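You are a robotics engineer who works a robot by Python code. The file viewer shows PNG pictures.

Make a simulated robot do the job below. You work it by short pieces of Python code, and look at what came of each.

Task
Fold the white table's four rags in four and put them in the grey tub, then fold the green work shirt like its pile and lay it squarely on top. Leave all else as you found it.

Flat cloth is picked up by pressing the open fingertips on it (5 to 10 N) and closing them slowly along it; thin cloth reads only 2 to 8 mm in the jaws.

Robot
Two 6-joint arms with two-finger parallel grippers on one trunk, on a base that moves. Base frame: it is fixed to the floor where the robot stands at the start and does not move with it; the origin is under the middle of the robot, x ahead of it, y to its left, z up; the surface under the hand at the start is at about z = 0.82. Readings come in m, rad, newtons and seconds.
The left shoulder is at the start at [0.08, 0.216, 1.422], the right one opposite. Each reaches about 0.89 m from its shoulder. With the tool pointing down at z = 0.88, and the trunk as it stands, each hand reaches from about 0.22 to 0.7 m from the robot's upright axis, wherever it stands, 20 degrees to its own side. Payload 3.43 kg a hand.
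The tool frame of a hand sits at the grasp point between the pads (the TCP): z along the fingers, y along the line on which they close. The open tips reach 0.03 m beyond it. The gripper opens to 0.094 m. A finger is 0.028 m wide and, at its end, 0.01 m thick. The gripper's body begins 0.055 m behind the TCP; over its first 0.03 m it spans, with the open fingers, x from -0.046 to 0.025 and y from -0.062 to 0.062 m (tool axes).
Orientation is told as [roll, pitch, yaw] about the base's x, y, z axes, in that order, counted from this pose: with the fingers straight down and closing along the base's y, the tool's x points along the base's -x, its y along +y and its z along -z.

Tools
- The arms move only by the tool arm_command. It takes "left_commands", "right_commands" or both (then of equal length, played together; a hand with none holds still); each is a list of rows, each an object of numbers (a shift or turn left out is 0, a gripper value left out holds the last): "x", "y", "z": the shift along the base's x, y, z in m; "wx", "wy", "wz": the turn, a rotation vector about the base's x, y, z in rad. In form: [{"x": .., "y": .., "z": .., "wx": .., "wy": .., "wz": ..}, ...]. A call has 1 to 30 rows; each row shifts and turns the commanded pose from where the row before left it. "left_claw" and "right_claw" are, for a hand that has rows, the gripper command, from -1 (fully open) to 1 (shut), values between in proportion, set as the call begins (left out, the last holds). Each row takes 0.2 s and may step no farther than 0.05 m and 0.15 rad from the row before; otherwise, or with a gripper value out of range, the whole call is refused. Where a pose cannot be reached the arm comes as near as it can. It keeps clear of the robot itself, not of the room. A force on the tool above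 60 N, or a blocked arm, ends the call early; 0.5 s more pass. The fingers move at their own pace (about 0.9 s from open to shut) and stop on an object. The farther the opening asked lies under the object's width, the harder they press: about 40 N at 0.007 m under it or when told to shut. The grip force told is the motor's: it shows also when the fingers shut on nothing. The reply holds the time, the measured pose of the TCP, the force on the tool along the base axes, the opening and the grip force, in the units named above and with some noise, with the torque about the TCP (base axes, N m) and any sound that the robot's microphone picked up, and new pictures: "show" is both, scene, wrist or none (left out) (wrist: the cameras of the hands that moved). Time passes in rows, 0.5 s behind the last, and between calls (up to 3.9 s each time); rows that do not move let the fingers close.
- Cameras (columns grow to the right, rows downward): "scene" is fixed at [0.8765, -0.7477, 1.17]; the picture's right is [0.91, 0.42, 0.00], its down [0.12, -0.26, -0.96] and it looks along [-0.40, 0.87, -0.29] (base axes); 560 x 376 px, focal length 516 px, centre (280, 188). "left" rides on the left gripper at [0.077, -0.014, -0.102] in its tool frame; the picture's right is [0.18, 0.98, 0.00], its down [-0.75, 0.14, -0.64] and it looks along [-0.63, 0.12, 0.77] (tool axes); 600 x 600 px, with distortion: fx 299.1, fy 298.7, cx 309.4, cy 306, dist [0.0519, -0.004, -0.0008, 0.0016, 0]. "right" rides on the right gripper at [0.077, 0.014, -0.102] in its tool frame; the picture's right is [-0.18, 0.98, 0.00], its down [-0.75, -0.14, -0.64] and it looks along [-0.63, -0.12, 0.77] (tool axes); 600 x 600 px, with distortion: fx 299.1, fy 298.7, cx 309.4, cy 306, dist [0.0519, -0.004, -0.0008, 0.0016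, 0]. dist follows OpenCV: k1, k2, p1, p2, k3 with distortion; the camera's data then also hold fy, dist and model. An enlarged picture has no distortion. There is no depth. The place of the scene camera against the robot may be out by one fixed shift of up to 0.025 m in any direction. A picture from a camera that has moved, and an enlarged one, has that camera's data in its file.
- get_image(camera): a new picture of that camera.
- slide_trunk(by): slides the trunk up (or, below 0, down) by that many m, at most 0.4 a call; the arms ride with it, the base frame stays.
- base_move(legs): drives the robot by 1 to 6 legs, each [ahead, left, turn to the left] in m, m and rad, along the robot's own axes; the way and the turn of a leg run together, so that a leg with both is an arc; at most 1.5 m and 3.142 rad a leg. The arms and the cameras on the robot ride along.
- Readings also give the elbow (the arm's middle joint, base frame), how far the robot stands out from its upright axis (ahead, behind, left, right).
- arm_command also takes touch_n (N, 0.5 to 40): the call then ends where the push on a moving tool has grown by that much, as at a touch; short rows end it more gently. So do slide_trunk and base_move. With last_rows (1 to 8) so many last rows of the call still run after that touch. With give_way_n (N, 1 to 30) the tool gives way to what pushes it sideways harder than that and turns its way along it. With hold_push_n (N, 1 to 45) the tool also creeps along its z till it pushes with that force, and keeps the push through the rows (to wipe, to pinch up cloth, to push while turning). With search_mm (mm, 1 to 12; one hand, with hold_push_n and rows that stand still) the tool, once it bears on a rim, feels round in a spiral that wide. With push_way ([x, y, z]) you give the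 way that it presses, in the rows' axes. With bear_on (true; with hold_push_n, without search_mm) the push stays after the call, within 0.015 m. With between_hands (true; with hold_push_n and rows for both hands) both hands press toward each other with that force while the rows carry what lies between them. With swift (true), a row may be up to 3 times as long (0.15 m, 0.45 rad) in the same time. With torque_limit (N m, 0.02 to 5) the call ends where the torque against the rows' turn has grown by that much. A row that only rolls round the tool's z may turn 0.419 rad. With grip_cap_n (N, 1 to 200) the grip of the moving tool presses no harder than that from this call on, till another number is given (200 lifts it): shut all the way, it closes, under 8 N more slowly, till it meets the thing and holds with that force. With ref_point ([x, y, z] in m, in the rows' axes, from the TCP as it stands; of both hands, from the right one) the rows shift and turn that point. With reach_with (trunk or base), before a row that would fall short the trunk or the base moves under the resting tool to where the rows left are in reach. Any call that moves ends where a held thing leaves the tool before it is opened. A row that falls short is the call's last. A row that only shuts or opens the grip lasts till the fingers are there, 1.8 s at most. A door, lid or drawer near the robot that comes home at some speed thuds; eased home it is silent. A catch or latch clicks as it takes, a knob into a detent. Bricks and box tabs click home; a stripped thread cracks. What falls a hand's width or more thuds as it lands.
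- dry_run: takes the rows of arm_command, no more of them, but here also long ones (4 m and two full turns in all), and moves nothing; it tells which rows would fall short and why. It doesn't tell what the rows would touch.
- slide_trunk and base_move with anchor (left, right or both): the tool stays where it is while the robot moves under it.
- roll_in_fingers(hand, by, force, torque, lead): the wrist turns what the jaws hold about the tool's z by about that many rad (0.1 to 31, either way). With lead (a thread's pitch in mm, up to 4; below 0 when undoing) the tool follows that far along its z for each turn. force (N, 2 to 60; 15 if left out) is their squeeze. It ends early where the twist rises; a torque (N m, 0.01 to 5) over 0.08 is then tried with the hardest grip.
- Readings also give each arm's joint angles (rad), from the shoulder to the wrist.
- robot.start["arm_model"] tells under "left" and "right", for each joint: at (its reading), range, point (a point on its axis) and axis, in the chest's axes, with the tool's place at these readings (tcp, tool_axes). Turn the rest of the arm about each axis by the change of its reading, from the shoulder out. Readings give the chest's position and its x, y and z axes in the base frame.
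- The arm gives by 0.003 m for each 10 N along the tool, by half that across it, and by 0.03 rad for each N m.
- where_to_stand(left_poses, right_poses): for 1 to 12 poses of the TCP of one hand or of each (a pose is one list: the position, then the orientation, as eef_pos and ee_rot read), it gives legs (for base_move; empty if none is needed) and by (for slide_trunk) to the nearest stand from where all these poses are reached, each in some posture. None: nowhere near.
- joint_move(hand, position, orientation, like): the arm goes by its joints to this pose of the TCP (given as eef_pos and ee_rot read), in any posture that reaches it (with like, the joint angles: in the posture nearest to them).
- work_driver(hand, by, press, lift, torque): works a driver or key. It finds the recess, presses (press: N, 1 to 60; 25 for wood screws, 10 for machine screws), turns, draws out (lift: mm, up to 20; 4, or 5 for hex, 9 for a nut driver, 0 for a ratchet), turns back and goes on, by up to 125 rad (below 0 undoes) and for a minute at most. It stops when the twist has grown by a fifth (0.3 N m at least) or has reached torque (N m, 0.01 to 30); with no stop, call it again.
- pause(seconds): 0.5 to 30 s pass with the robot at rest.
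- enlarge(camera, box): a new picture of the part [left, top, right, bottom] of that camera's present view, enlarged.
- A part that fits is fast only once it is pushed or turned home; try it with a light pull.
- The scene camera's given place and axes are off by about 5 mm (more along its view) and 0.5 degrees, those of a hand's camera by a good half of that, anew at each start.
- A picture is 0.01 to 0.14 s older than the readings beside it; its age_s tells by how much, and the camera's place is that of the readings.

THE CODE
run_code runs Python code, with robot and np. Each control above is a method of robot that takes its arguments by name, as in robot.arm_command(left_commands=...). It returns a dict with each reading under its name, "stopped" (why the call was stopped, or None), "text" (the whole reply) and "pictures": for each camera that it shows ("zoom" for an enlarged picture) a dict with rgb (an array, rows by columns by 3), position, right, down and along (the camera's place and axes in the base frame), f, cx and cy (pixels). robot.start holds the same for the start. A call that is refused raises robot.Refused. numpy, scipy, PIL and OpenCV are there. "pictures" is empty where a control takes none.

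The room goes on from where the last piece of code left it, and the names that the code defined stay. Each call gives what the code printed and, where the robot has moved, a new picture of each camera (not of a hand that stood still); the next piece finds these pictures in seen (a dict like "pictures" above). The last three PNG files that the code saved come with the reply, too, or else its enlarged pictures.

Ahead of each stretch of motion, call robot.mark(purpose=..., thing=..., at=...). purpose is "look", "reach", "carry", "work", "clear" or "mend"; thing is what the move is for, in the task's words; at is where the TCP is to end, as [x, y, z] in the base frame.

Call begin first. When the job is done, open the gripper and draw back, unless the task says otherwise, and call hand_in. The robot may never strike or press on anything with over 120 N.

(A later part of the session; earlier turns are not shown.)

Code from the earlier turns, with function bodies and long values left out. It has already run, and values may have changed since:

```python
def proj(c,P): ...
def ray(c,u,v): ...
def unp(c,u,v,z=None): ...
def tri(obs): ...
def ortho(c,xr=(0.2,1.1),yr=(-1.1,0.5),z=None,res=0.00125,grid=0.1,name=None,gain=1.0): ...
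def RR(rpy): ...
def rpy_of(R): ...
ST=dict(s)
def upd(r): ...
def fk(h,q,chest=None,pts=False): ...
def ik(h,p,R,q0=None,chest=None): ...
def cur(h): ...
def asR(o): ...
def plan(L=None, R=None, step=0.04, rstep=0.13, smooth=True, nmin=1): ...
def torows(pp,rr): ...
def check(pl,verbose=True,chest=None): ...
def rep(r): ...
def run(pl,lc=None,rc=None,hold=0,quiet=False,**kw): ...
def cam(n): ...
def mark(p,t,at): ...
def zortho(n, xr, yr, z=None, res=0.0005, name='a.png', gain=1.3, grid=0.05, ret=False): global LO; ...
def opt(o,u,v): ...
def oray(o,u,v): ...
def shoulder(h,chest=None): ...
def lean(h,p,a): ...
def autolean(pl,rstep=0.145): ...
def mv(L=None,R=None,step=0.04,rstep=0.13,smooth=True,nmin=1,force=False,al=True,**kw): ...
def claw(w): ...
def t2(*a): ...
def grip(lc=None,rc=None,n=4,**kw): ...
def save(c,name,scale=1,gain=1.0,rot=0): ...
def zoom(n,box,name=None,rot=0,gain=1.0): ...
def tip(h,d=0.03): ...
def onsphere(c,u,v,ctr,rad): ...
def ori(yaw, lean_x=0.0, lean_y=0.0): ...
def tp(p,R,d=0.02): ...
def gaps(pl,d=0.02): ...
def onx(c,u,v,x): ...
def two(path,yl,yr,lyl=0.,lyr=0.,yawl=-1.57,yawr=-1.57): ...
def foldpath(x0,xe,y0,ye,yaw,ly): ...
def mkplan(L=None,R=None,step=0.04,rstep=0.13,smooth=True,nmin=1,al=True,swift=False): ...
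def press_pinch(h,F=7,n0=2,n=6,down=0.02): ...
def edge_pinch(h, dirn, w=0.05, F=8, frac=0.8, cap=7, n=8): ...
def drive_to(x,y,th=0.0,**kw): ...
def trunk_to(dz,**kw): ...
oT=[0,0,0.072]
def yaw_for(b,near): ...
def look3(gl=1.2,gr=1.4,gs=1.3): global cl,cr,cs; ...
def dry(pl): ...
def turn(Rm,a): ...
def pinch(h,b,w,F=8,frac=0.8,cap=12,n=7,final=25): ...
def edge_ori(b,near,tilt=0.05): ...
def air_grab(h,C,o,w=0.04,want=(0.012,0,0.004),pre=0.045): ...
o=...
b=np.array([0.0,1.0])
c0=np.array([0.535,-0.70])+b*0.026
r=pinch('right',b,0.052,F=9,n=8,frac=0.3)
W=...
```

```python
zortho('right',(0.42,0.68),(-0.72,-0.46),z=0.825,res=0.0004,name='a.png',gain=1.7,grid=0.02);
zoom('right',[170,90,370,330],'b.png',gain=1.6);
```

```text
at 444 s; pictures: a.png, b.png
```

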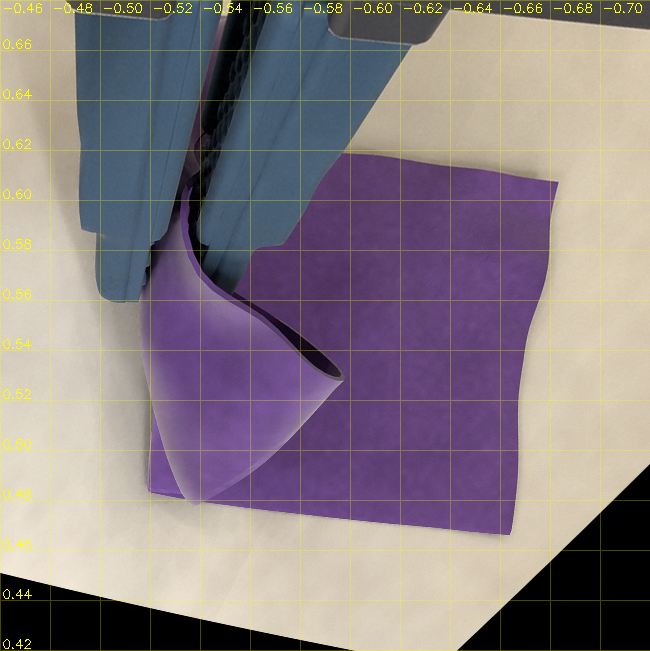

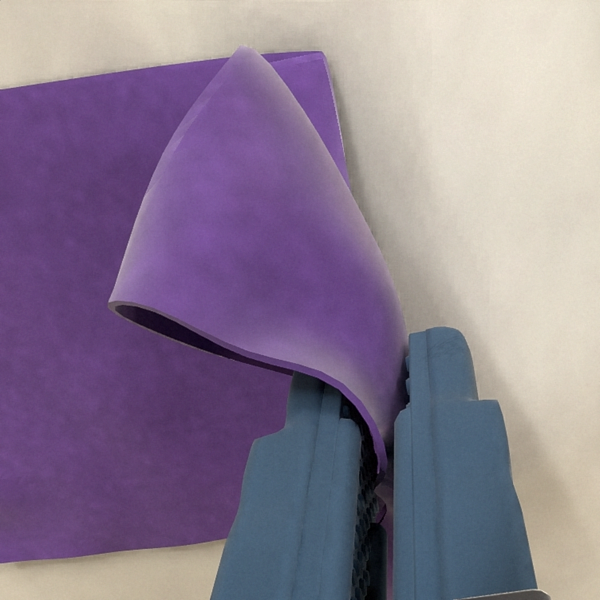

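```python
mark('work','purple rag',[0.538,-0.645,0.865])
W=[tp([0.539,-0.565,0.895],ori(-0.08,0,0.2),0.03),tp([0.538,-0.605,0.865],ori(-0.1,0,0.4),0.03),tp([0.538,-0.630,0.840],ori(-0.1,0,0.55),0.03)]
mv(R=W,step=0.02)
zortho('right',(0.42,0.68),(-0.72,-0.46),z=0.83,res=0.0004,name='a.png',gain=1.7,grid=0.02);
zoom('right',[170,90,400,330],'b.png',gain=1.6);
```

```text
t=445.8 stop=None
  L p=[ 0.4902 -0.1603  0.9645] rot=[-0.021 -0.073  0.   ] F=[-1.  -0.6  0.5] open=0.0353 g=0
  R p=[ 0.5377 -0.6454  0.8655] rot=[ 0.548  0.047 -0.085] F=[-0.3 -1.7  0.4] open=0.0101 g=22
  right joints allow a turn about the tool's z of: [3.316, -2.443]
at 446 s; pictures: scene, right, a.png, b.png
```

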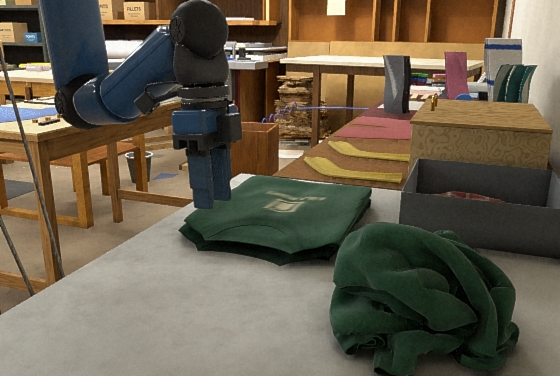

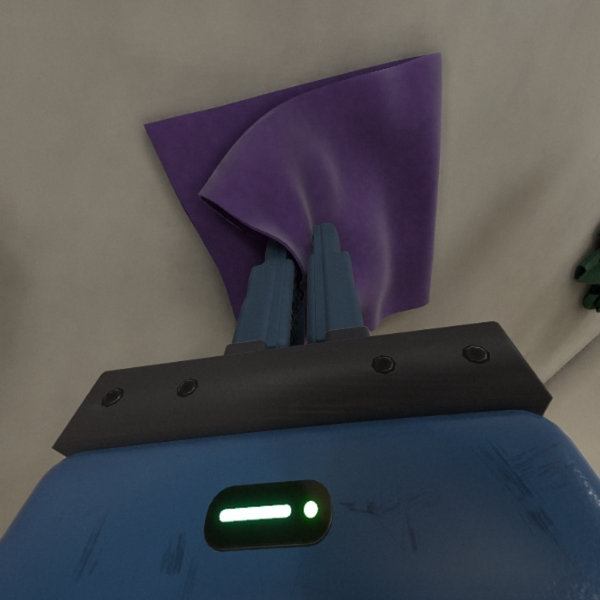

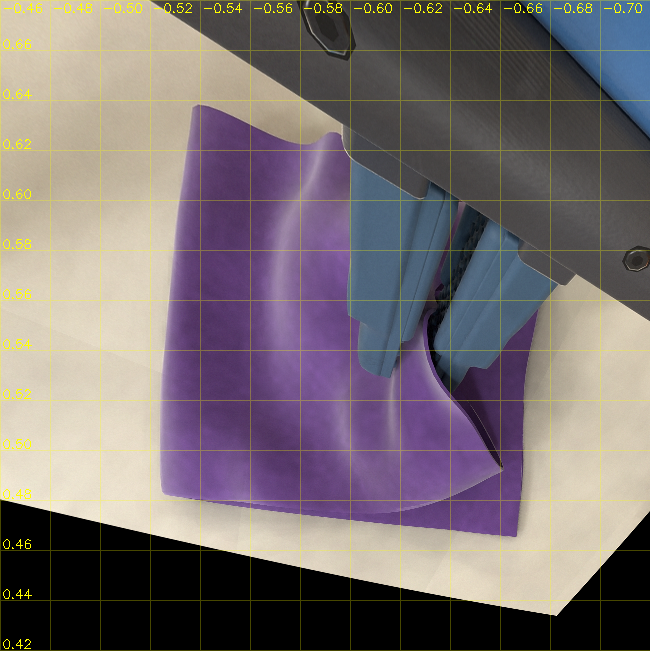

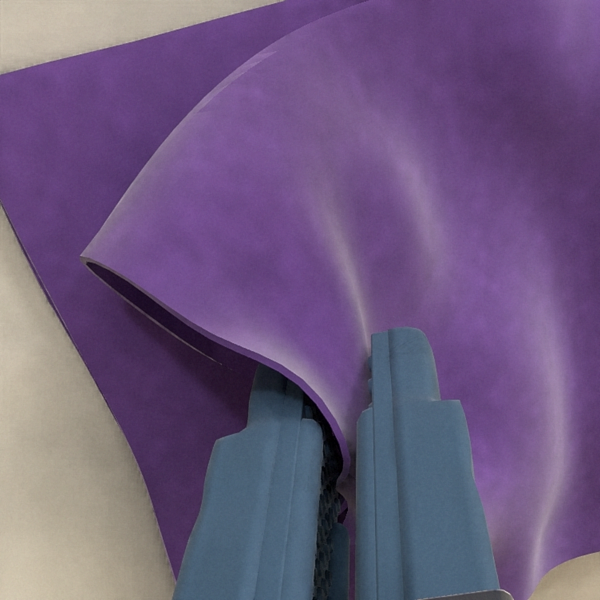

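```python
mv(R=[tp([0.537,-0.637,0.841],ori(-0.1,0,0.6),0.03)],step=0.02)
mark('clear','purple rag',[0.535,-0.69,0.965])
grip(rc=claw(0.03),n=2)
mv(R=[tp([0.535,-0.675,0.852],ori(-0.1,0,0.6),0.03),tp([0.533,-0.695,0.885],ori(-0.1,0,0.45),0.03),([0.53,-0.70,0.975],ori(-0.1,0,0.15))],step=0.025)
```

```text
t=446.7 stop=None
  L p=[ 0.4901 -0.1603  0.9646] rot=[-0.021 -0.073  0.   ] F=[-1.3 -1.5  0.9] open=0.0353 g=0
  R p=[ 0.5366 -0.6539  0.8659] rot=[ 0.593  0.056 -0.084] F=[-0.7 -1.1  0.4] open=0.0101 g=22
  right joints allow a turn about the tool's z of: [3.316, -2.443]
t=448.0 stop=None
  L p=[ 0.49   -0.16    0.9646] rot=[-0.021 -0.073  0.   ] F=[-1.3 -1.4  1.1] open=0.0353 g=0
  R p=[ 0.5369 -0.6538  0.8664] rot=[ 0.593  0.056 -0.084] F=[-0.7 -1.2  0.7] open=0.0301 g=0
  right joints allow a turn about the tool's z of: [3.316, -2.443]
t=449.7 stop=None
  L p=[ 0.4898 -0.1594  0.9646] rot=[-0.023 -0.073  0.   ] F=[-1.2 -1.4 -1.4] open=0.0353 g=0
  R p=[ 0.5301 -0.6992  0.9758] rot=[ 0.106 -0.092 -0.103] F=[-1.2 -2.2 -0.3] open=0.0301 g=0
  right joints allow a turn about the tool's z of: [3.316, -2.618]
at 450 s; pictures: scene, right
```

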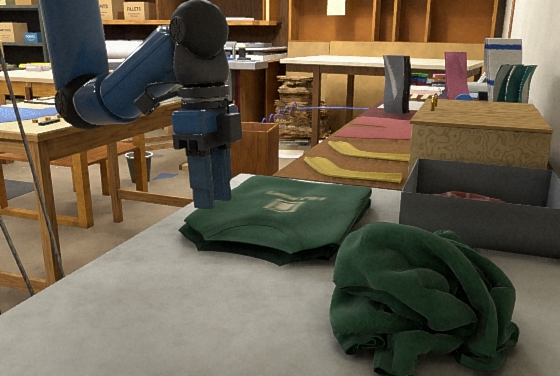

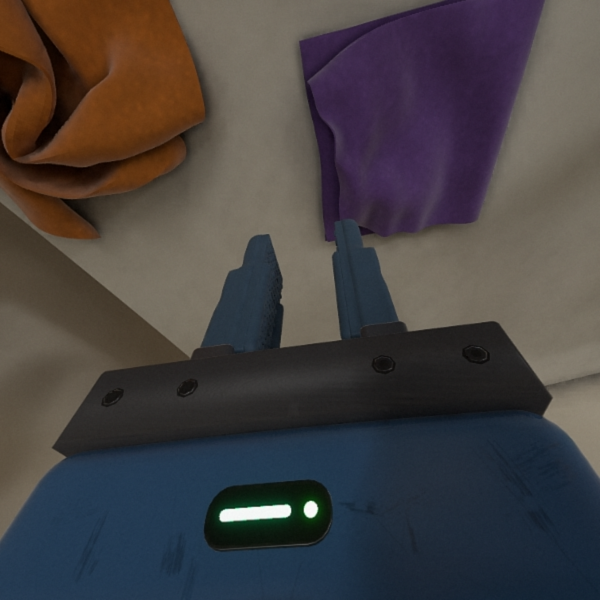

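```python
zortho('right',(0.42,0.68),(-0.72,-0.46),z=0.83,res=0.0004,name='a.png',gain=1.5,grid=0.02);
zortho('right',(0.30,0.60),(-0.95,-0.66),z=0.83,res=0.0004,name='b.png',gain=1.5,grid=0.02);
```

```text
at 450 s; pictures: a.png, b.png
```

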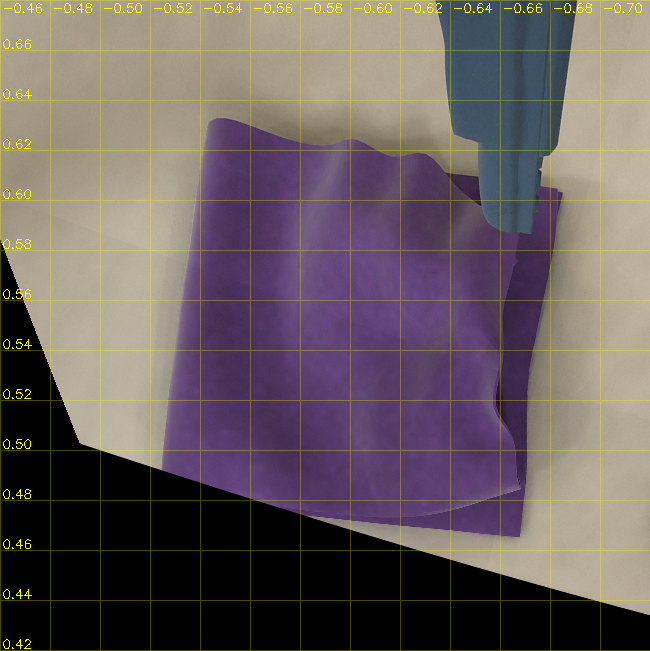

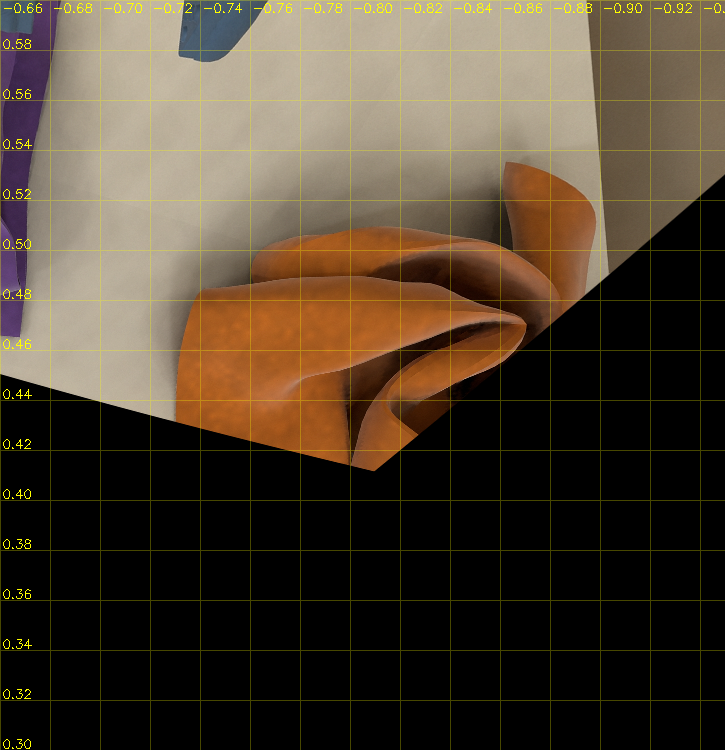

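```python
b=np.array([-0.127,-0.992])
P=np.array([0.553,-0.555,0.853])
ch=np.array(ST['chest position'])
print(ST['chest position'])
```

```text
[0.0738, -0.2812, 1.4126]
at 450 s; pictures: none, as the robot has not moved
```

```python
o_=edge_ori(b,0,0.05)
for dz in (-0.01,-0.045,-0.075,-0.1):
    c_=ch.copy();c_[2]=1.4219+dz
    for a in np.arange(0,0.6,0.02):
        Rm=(lean('left',P,a)).as_matrix()@o_
        q,e,er=ik('left',P,Rm,None,c_)
        if e<0.0007 and er<0.006 and abs(q[5])<1.995: break
    print(dz,round(a,2),q.round(2),Rm[:,2].round(3))
print(robot.where_to_stand(left_poses=[[0.553,-0.555,0.853,-0.1,-0.1,-0.127]])['text'])
```

```text
-0.01 0.2 [-0.87  0.92  0.    0.22  0.05 -0.9   0.72] [ 0.119 -0.203 -0.972]
-0.045 0.1 [-0.87  0.93  0.    0.31  0.04 -1.12  0.73] [ 0.057 -0.127 -0.99 ]
-0.075 0.02 [-0.87  1.01  0.    0.27  0.04 -1.23  0.74] [ 0.006 -0.065 -0.998]
-0.1 0.0 [-0.87  0.94  0.    0.5   0.04 -1.4   0.74] [-0.006 -0.05  -0.999]
legs: [[0.075, 0.0, 0.0], [0.0, 0.0, -0.262]]
by: -0.2
at 450 s; pictures: scene
```

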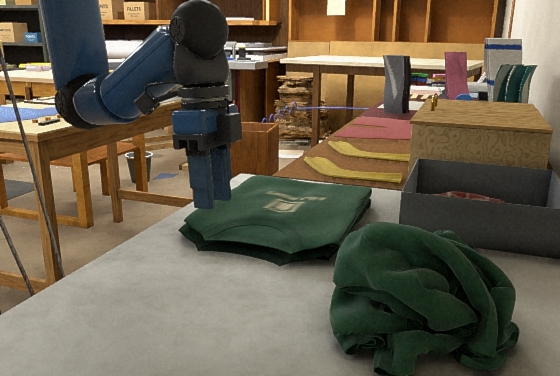

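```python
mark('reach','purple rag',[0.553,-0.555,0.853])
pl=mkplan(L=[([0.53,-0.38,0.985],ori(-0.06)),([0.552,-0.55,0.975],o_)],R=[([0.50,-0.77,1.03],ori(-0.1)),([0.47,-0.80,1.075],ori(-0.1))],step=0.04)
if check(pl) and dry(pl):
    run(pl,lc=claw(0.053),rc=claw(0.044))
    trunk_to(-0.085)
    zortho('left',(0.44,0.68),(-0.72,-0.46),z=0.83,res=0.0004,name='a.png',gain=1.4,grid=0.02);
    zortho('right',(0.30,0.60),(-0.95,-0.66),z=0.83,res=0.0004,name='b.png',gain=1.5,grid=0.02);
    OR0=cam('right')
```

```text
left rows 10 worst 0.0000 m 0.000 rad at 1 max joint step 0.28 q [-0.86  0.87  0.    0.73  0.04 -1.57  0.74]
right rows 10 worst 0.0000 m 0.000 rad at 10 max joint step 0.05 q [ 0.75  0.2   0.    2.16  0.   -1.96 -0.66]
every row is in reach
t=452.3 stop=None
  L p=[ 0.5521 -0.5502  0.9754] rot=[-0.052  0.    -0.122] F=[-0.5  0.8  1. ] open=0.0533 g=0
  R p=[ 0.47   -0.8009  1.0747] rot=[-0.251 -0.314 -0.052] F=[-1.3  0.1 -0.8] open=0.0441 g=0
  left joints allow a turn about the tool's z of: [3.665, -2.269]
  right joints allow a turn about the tool's z of: [3.665, -2.269]
t=453.8 stop=None
  L p=[ 0.5524 -0.5507  0.9   ] rot=[-0.054  0.    -0.122] F=[-0.7  0.5  0.6] open=0.0533 g=0
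  R p=[ 0.4702 -0.8009  0.999 ] rot=[-0.25  -0.312 -0.052] F=[-1.4 -0.3  0.8] open=0.0441 g=0
at 454 s; pictures: scene, right, left, a.png, b.png
```

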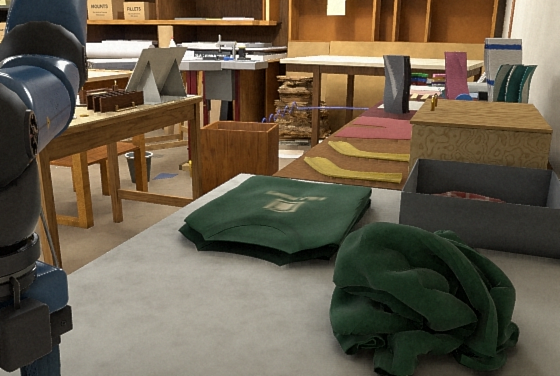

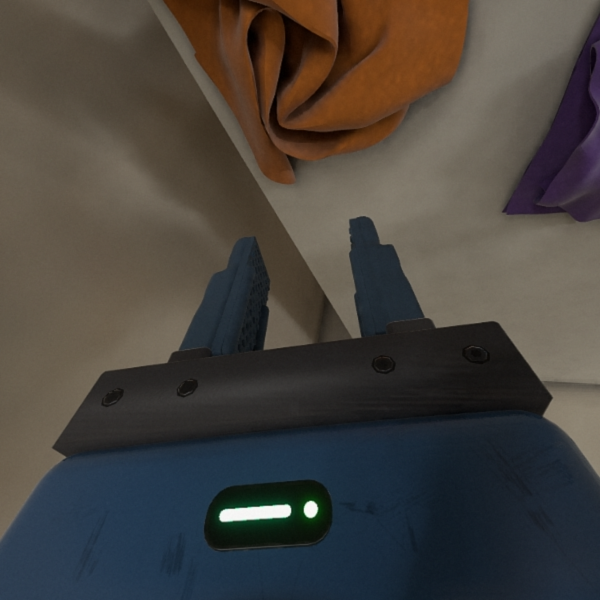

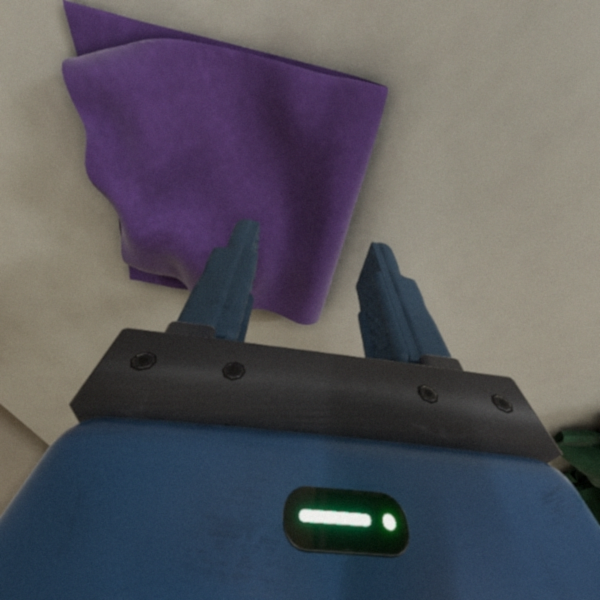

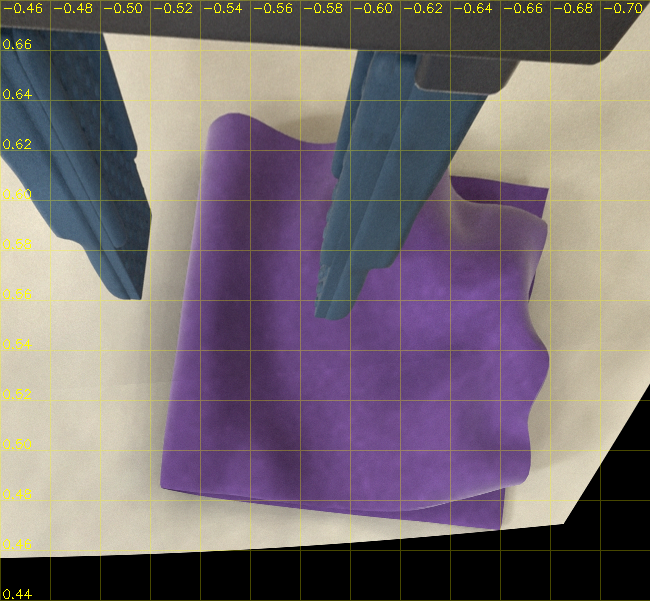

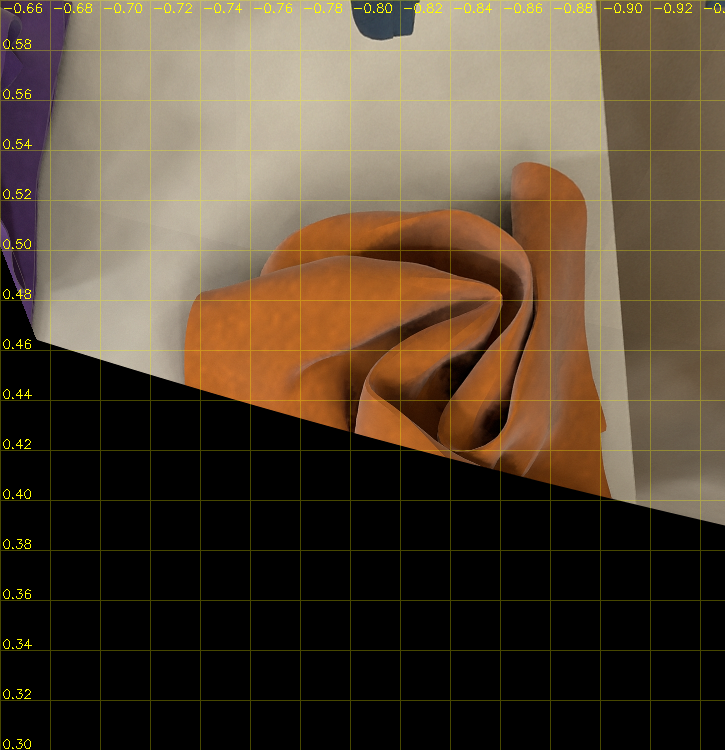

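```python
mv(L=[([0.554,-0.554,0.854],o_)],step=0.025)
pinch('left',b,0.053,F=8.5)
mark('carry','purple rag',[0.80,0.31,0.905])
p,Rm=cur('left')
mv(L=[(p+[0.0,0.004,0.05],Rm)],step=0.025)
```

```text
t=454.7 stop=None
  L p=[ 0.5535 -0.5536  0.8532] rot=[-0.047 -0.005 -0.131] F=[-0.2 -1.5  2. ] open=0.0533 g=0
  R p=[ 0.47   -0.8011  0.9986] rot=[-0.25  -0.312 -0.052] F=[-1.3 -0.3  1. ] open=0.0441 g=0
  left joints allow a turn about the tool's z of: [3.665, -2.269]
  slow close 0.0062 [0.6 3.5 7.9] [ 0.5546 -0.557   0.8531] None
t=460.1 stop=None
  L p=[ 0.5546 -0.557   0.8531] rot=[-0.047 -0.01  -0.133] F=[0.6 3.6 7.4] open=0.0062 g=31
  R p=[ 0.4697 -0.8006  0.999 ] rot=[-0.251 -0.314 -0.052] F=[-1.  -0.6  0.7] open=0.0441 g=0
  left joints allow a turn about the tool's z of: [0.524, -0.175]
t=461.1 stop=None
  L p=[ 0.553  -0.553   0.8988] rot=[-0.044 -0.005 -0.133] F=[-2.1 -1.  -0.5] open=0.0062 g=32
  R p=[ 0.4699 -0.801   0.9987] rot=[-0.25  -0.312 -0.052] F=[-1.  -0.7  0.6] open=0.0441 g=0
  left joints allow a turn about the tool's z of: [3.665, -2.269]
at 461 s; pictures: scene, left
```

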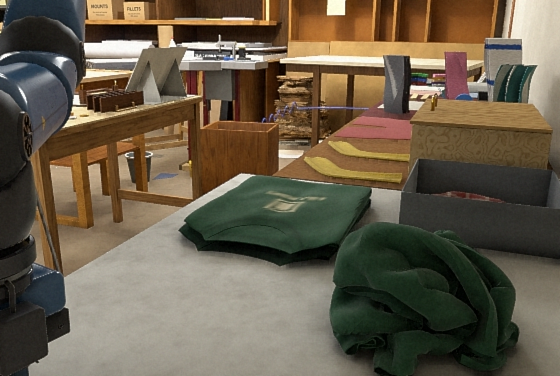

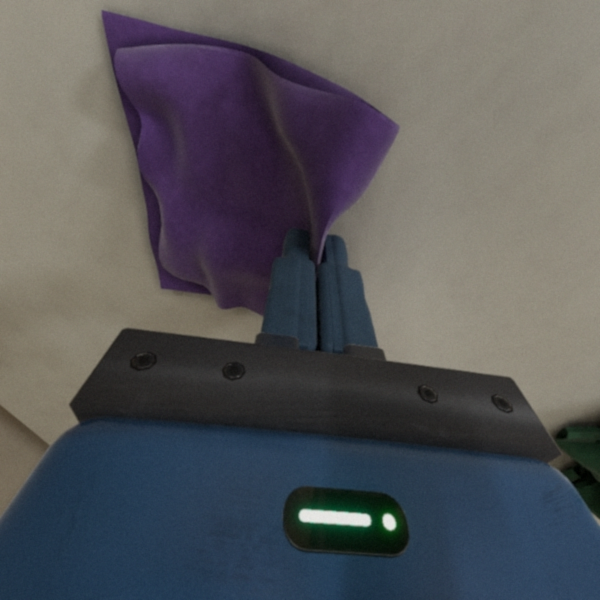

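```python
zoom('left',[230,100,420,330],'a.png',gain=1.8);
zoom('left',[280,200,360,290],'b.png',gain=2);
zoom('right',[470,0,600,260],'c.png',gain=2);
```

```text
at 461 s; pictures: a.png, b.png, c.png
```

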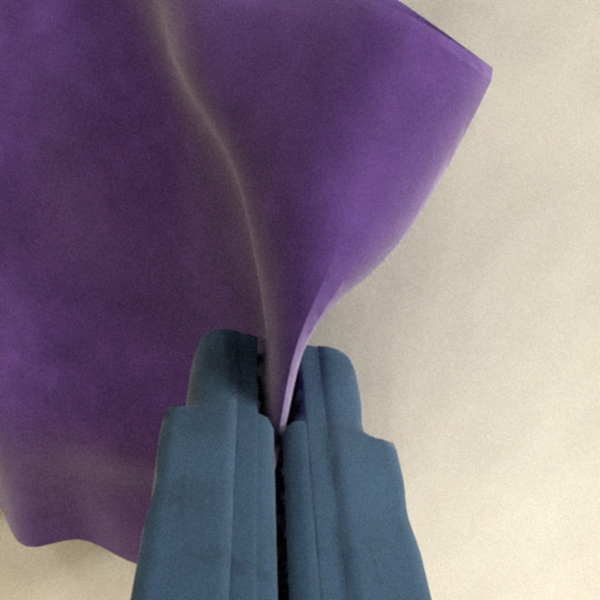

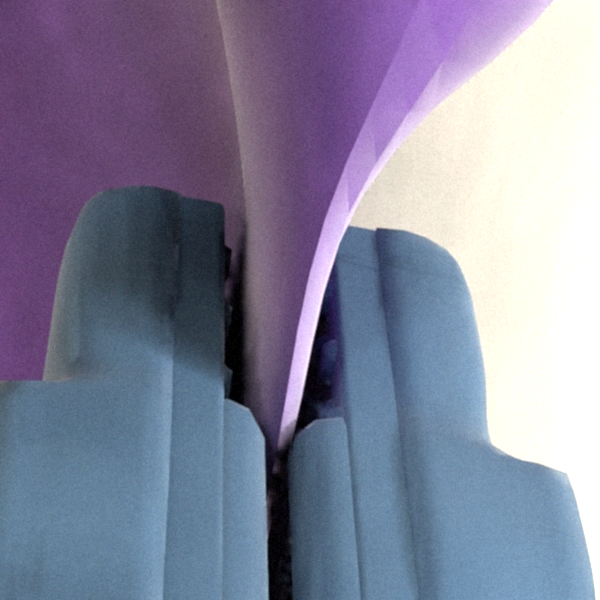

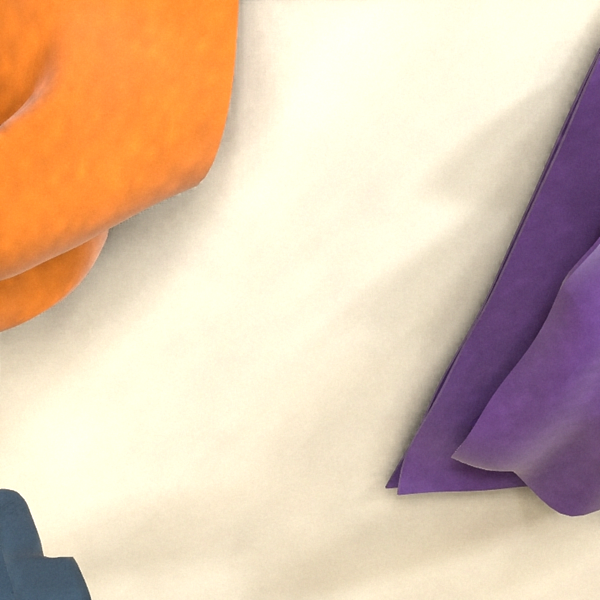

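```python
mv(L=[([0.553,-0.553,0.945],o_)],step=0.02)
zoom('right',[440,0,600,260],'c.png',gain=2);
```

```text
t=462.3 stop=None
  L p=[ 0.5532 -0.5524  0.9449] rot=[-0.049  0.002 -0.122] F=[-1.6 -0.7 -0.2] open=0.0062 g=32
  R p=[ 0.47   -0.801   0.9986] rot=[-0.25  -0.312 -0.052] F=[-0.9 -0.6  0.6] open=0.0441 g=0
  left joints allow a turn about the tool's z of: [3.665, -2.269]
at 462 s; pictures: scene, left, c.png
```

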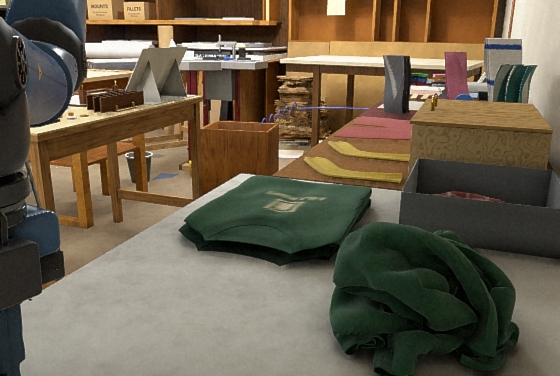

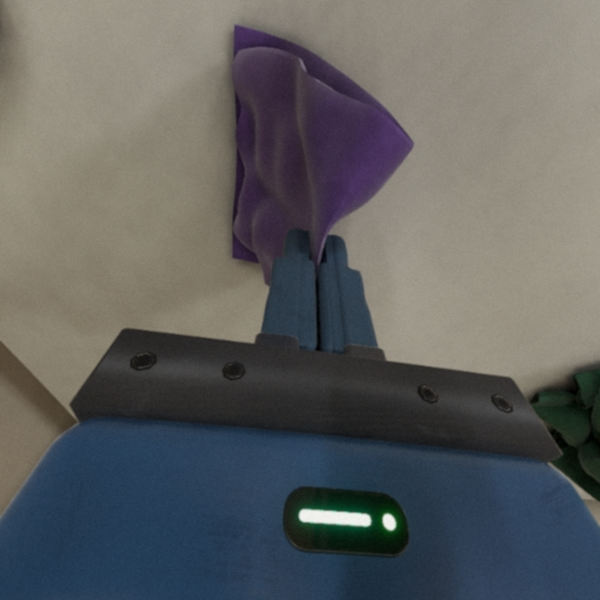

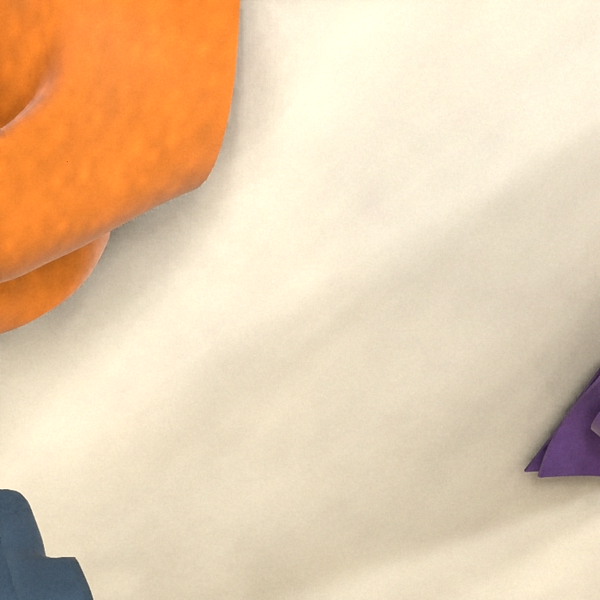

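```python
for W in ([([0.56,-0.52,1.0],ori(-0.1)),([0.60,-0.35,1.06],ori(0.0)),([0.68,-0.20,1.11],oT),([0.74,-0.10,1.115],oT)],
          [([0.56,-0.52,1.0],ori(-0.1)),([0.59,-0.35,1.03],ori(0.0)),([0.61,-0.10,1.055],oT)]):
    pl=mkplan(L=W,step=0.04);check(pl)
    print([round(float(np.arccos(-r.as_matrix()[2,2])),2) for r in pl['left'][1]])
```

```text
left rows 14 worst 0.0000 m 0.000 rad at 7 max joint step 0.30 q [-0.05  0.7   0.    1.72  0.   -1.99  0.13]
[0.05, 0.13, 0.18, 0.24, 0.3, 0.36, 0.42, 0.48, 0.52, 0.52, 0.56, 0.56, 0.52, 0.48, 0.44]
left rows 13 worst 0.0000 m 0.000 rad at 10 max joint step 0.22 q [-0.07  0.28  0.    2.23  0.   -1.99  0.14]
[0.05, 0.07, 0.12, 0.18, 0.24, 0.3, 0.36, 0.4, 0.44, 0.48, 0.48, 0.52, 0.52, 0.52]
at 462 s; pictures: none, as the robot has not moved
```

```python
trunk_to(-0.01)
pl=mkplan(L=[([0.60,-0.38,1.05],ori(0.0)),([0.67,-0.22,1.095],oT),([0.735,-0.10,1.10],oT)],step=0.04)
if check(pl) and dry(pl):
    run(pl)
    drive_to(0.08,-0.01)
```

```text
t=464.0 stop=None
  L p=[ 0.553  -0.5524  1.0189] rot=[-0.049  0.002 -0.124] F=[-2.3  2.3 -0.7] open=0.0062 g=32
  R p=[ 0.4696 -0.801   1.0731] rot=[-0.25  -0.312 -0.052] F=[-2.6 -0.2 -0.2] open=0.0441 g=0
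left rows 13 worst 0.0000 m 0.000 rad at 3 max joint step 0.18 q [-0.05  0.69  0.    1.47  0.   -1.98  0.13]
every row is in reach
t=467.8 stop=None
  L p=[ 0.7353 -0.0994  1.1005] rot=[-0.03  -0.178  0.07 ] F=[-0.1  0.1  2.1] open=0.0062 g=32
  R p=[ 0.47   -0.801   1.0736] rot=[-0.251 -0.312 -0.052] F=[-2.1  0.1 -0.8] open=0.0441 g=0
  left joints allow a turn about the tool's z of: [3.142, -2.793]
t=470.3 stop=None
  L p=[0.7382 0.1795 1.0999] rot=[-0.03 -0.18  0.08] F=[-1.2  0.3 -0.2] open=0.0062 g=32
  R p=[ 0.4789 -0.5233  1.0745] rot=[-0.251 -0.312 -0.044] F=[-0.9 -0.3 -0.2] open=0.0441 g=0
  base [0.0755, -0.0085, 0.004] [0.0788, -0.0074, 1.4121]
at 470 s; pictures: scene, right, left
```

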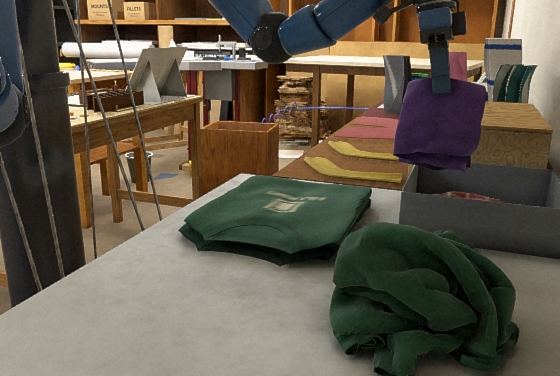

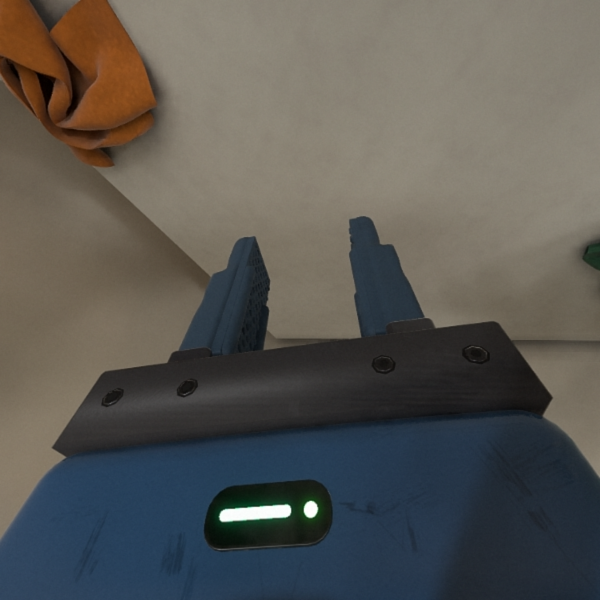

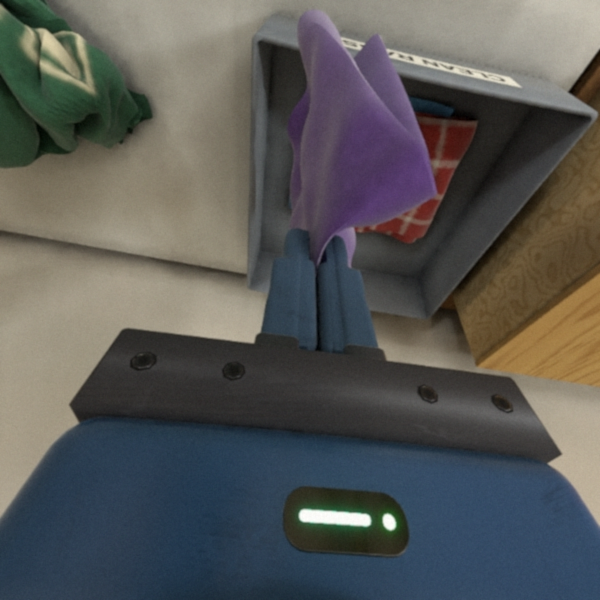

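```python
zoom('scene',[340,0,560,230],'a.png',gain=1.3)
zortho('left',(0.66,1.0),(0.08,0.42),z=0.86,res=0.0005,name='b.png',gain=1.4,grid=0.05);
print(ST['left_eef_pos'],ST['left_ee_rot'])
```

```text
[0.7382, 0.1795, 1.0999] [-0.03, -0.18, 0.08]
at 472 s; pictures: a.png, b.png
```

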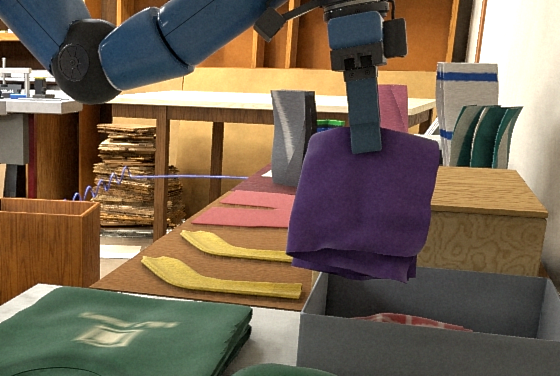

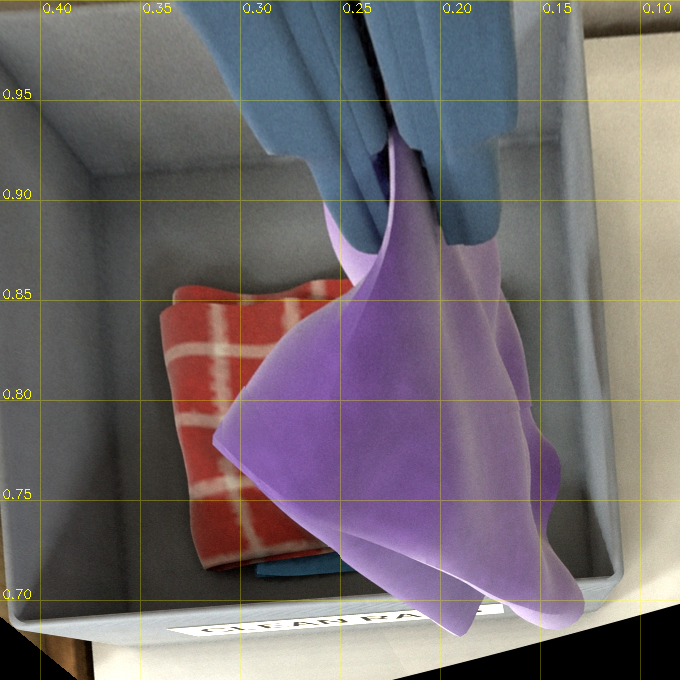

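```python
mv(L=[([0.797,0.18,1.085],oT)],step=0.03)
trunk_to(-0.075)
pl=mkplan(L=[([0.800,0.19,1.0],oT),([0.799,0.215,0.98],oT),([0.796,0.265,0.94],oT),([0.793,0.313,0.903],oT)],step=0.025)
if check(pl) and dry(pl): run(pl)
zoom('scene',[380,100,560,250],'a.png',gain=1.3)
zortho('left',(0.66,0.96),(0.10,0.40),z=0.865,res=0.0005,name='b.png',gain=1.6,grid=0.05);
```

```text
t=474.8 stop=None
  L p=[0.7967 0.1782 1.0856] rot=[ 0.004 -0.002  0.073] F=[-4.1  1.1 -1.7] open=0.0062 g=33
  R p=[ 0.4784 -0.5251  1.0738] rot=[-0.25  -0.312 -0.045] F=[-1.4 -0.7  0.7] open=0.0441 g=0
  left joints allow a turn about the tool's z of: [2.967, -2.793]
t=476.2 stop=None
  L p=[0.7971 0.1779 1.0203] rot=[ 0.004 -0.002  0.073] F=[-1.9  1.8  1.1] open=0.0062 g=32
  R p=[ 0.4787 -0.5251  1.0094] rot=[-0.251 -0.312 -0.045] F=[-0.9 -0.4  0.5] open=0.0441 g=0
left rows 8 worst 0.0000 m 0.000 rad at 2 max joint step 0.12 q [ 0.17  1.    0.    0.46  0.   -1.41 -0.09]
every row is in reach
t=478.6 stop=None
  L p=[0.7928 0.3136 0.9026] rot=[-0.002 -0.038  0.068] F=[-1.8 -1.5  1. ] open=0.0062 g=32
  R p=[ 0.4787 -0.5253  1.0088] rot=[-0.25  -0.312 -0.045] F=[-0.8 -0.4  0.2] open=0.0441 g=0
  left joints allow a turn about the tool's z of: [2.793, -2.967]
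at 479 s; pictures: scene, right, left, a.png, b.png
```

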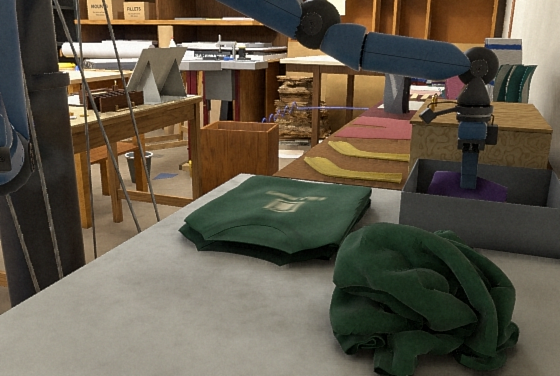

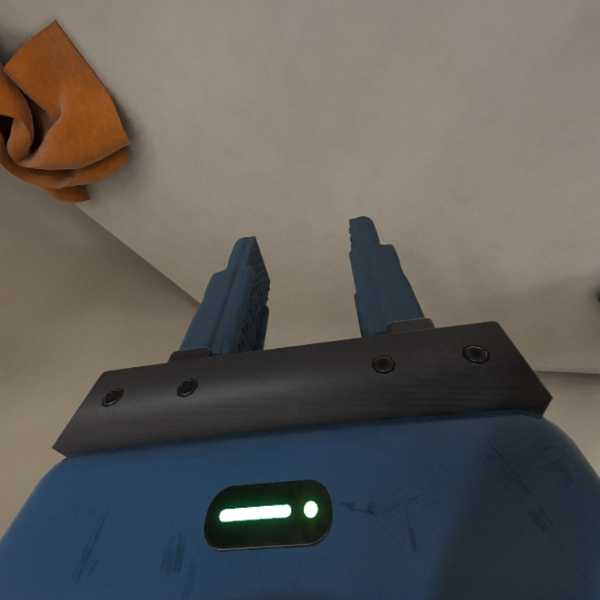

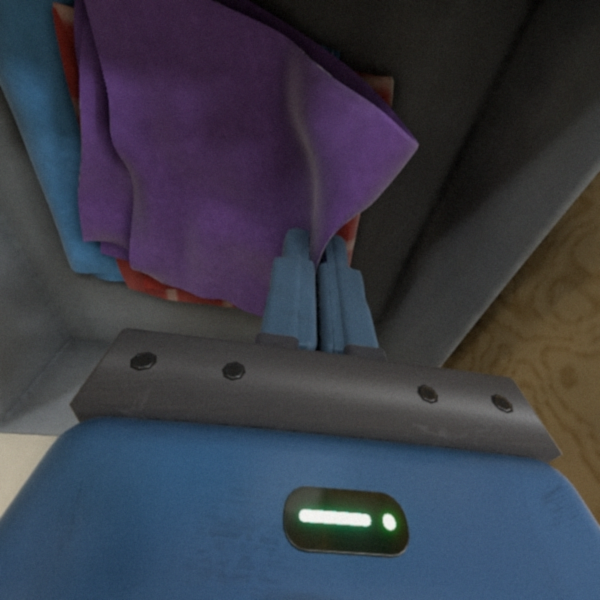

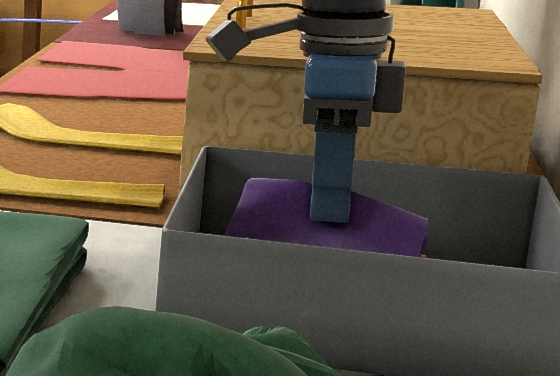

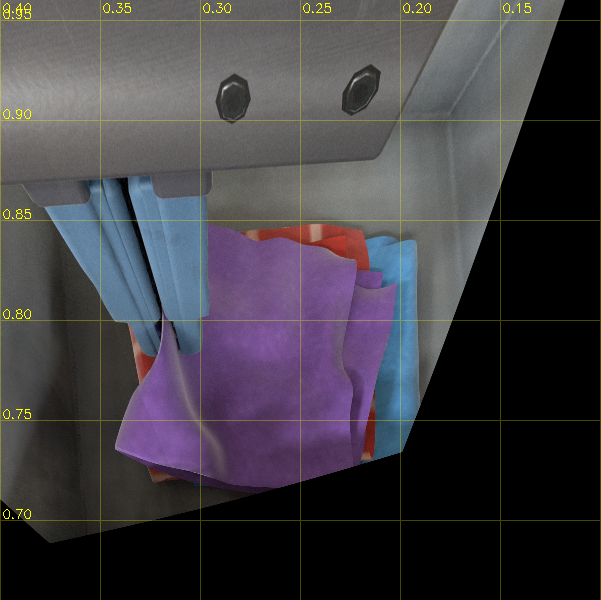

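```python
mv(L=[([0.7925,0.317,0.894],oT)],step=0.02)
mark('clear','purple rag',[0.75,0.25,1.005])
grip(lc=claw(0.045),n=3)
mv(L=[([0.792,0.322,0.94],oT),([0.78,0.29,0.985],oT),([0.75,0.25,1.005],oT)],step=0.03)
zoom('scene',[380,100,560,250],'a.png',gain=1.3)
zortho('left',(0.66,0.96),(0.10,0.40),z=0.865,res=0.0005,name='b.png',gain=1.6,grid=0.05);
zortho('right',(0.30,0.60),(-0.95,-0.66),z=0.825,res=0.0004,name='c.png',gain=1.5,grid=0.02);
```

```text
t=479.7 stop=None
  L p=[0.7929 0.3168 0.895 ] rot=[ 0.01  -0.044  0.077] F=[-0.6  1.1  0.3] open=0.0062 g=32
  R p=[ 0.4788 -0.5252  1.0087] rot=[-0.25  -0.312 -0.045] F=[-0.6 -0.5  0.2] open=0.0441 g=0
  left joints allow a turn about the tool's z of: [2.793, -2.967]
t=480.9 stop=None
  L p=[0.7923 0.3172 0.8943] rot=[ 0.007 -0.035  0.077] F=[-0.9 -0.3 -0.9] open=0.0452 g=0
  R p=[ 0.4788 -0.5252  1.0087] rot=[-0.25  -0.312 -0.045] F=[-0.6 -0.4  0.2] open=0.0441 g=0
  left joints allow a turn about the tool's z of: [2.793, -2.967]
t=482.7 stop=None
  L p=[0.7503 0.25   1.0054] rot=[-0.004 -0.009  0.07 ] F=[-0.8 -0.7  1. ] open=0.0452 g=0
  R p=[ 0.4789 -0.5251  1.0087] rot=[-0.251 -0.312 -0.045] F=[-1.  -0.7  0.1] open=0.0441 g=0
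  left joints allow a turn about the tool's z of: [2.967, -2.967]
at 483 s; pictures: scene, left, a.png, b.png, c.png
```

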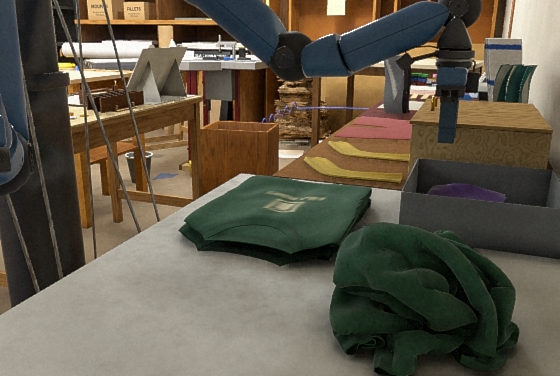

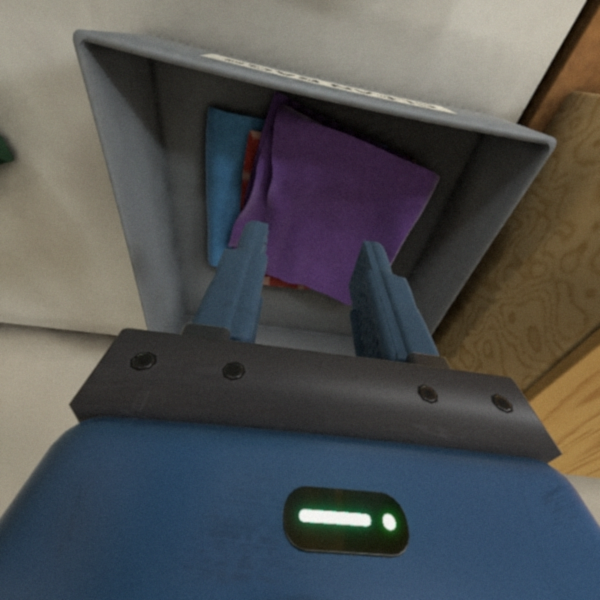

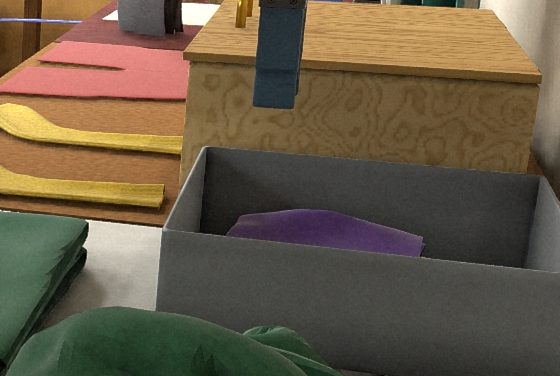

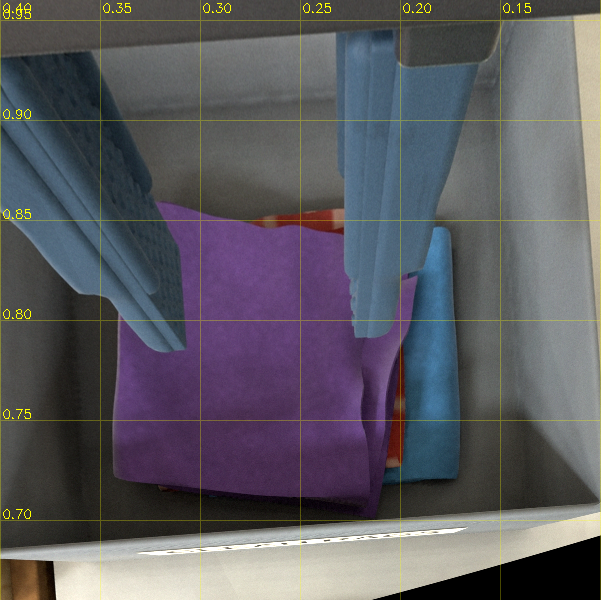

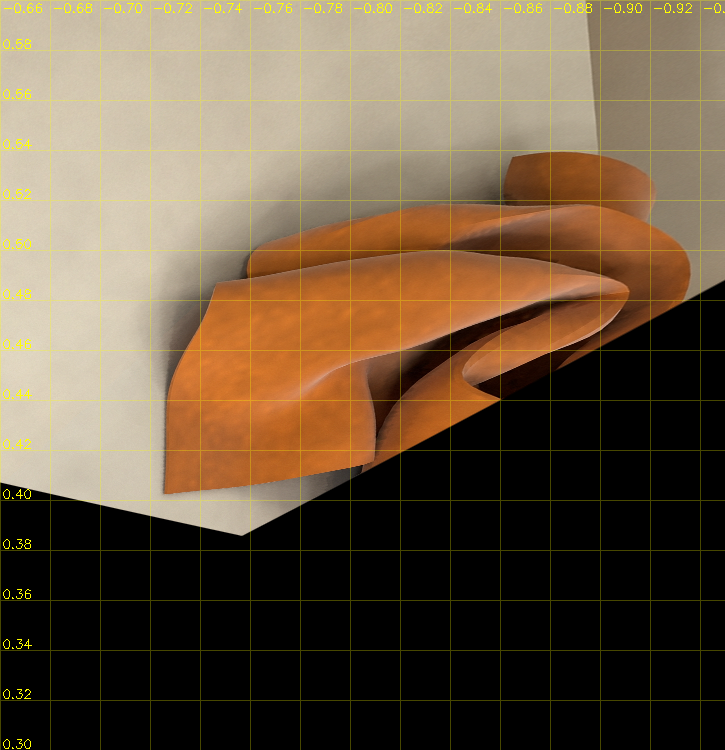

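```python
bO=np.array([0.742,-0.67]);CO=np.array([0.403,-0.725]);wO=0.042
PO=np.r_[CO+bO*(0.013+wO/2),0.853];oO=edge_ori(bO,0.8,0.0)
mark('reach','orange rag',list(PO.round(3)))
trunk_to(-0.01)
drive_to(0.075,-0.285)
pl=mkplan(L=[([0.62,-0.14,1.06],[0,-0.55,-0.4]),([0.52,-0.25,0.985],[0,-1.15,-0.9])],R=[([0.445,-0.765,0.97],ori(0.5)),([PO[0],PO[1],0.895],oO)],step=0.04)
if check(pl) and dry(pl):
    run(pl,lc=claw(0.04),rc=claw(wO))
    zortho('right',(0.36,0.52),(-0.83,-0.68),z=0.823,res=0.00025,name='a.png',gain=1.6,grid=0.02);
```

```text
t=484.1 stop=None
  L p=[0.7499 0.2502 1.0696] rot=[-0.004 -0.009  0.07 ] F=[-1.   0.6 -1.1] open=0.0452 g=0
  R p=[ 0.4788 -0.5248  1.0724] rot=[-0.25  -0.312 -0.045] F=[-1.9 -0.4 -0.2] open=0.0441 g=0
t=486.4 stop=None
  L p=[ 0.7493 -0.0274  1.0693] rot=[ 0.002 -0.005  0.068] F=[-1.6  0.8  0.3] open=0.0452 g=0
  R p=[ 0.4759 -0.802   1.074 ] rot=[-0.253 -0.312 -0.047] F=[-1.4 -0.7  0. ] open=0.0441 g=0
  base [0.0812, -0.2899, -0.003] [0.0772, -0.2846, 1.4116]
left rows 12 worst 0.0000 m 0.000 rad at 4 max joint step 0.25 q [-0.13 -0.3   0.    2.03  0.89 -0.95 -1.  ]
right rows 12 worst 0.0000 m 0.000 rad at 1 max joint step 0.10 q [ 0.73  0.04  0.    1.8   0.   -1.84 -1.57]
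every row is in reach
t=489.2 stop=None
  L p=[ 0.5199 -0.2524  0.9852] rot=[-0.004 -1.154 -0.897] F=[-1.4  0.9 -1.9] open=0.0402 g=0
  R p=[ 0.4275 -0.7501  0.8935] rot=[0.004 0.    0.836] F=[-0.5 -0.9  0.8] open=0.0412 g=0
  left joints allow a turn about the tool's z of: [1.92, -4.014]
  right joints allow a turn about the tool's z of: [4.538, -1.396]
at 489 s; pictures: scene, right, left, a.png
```

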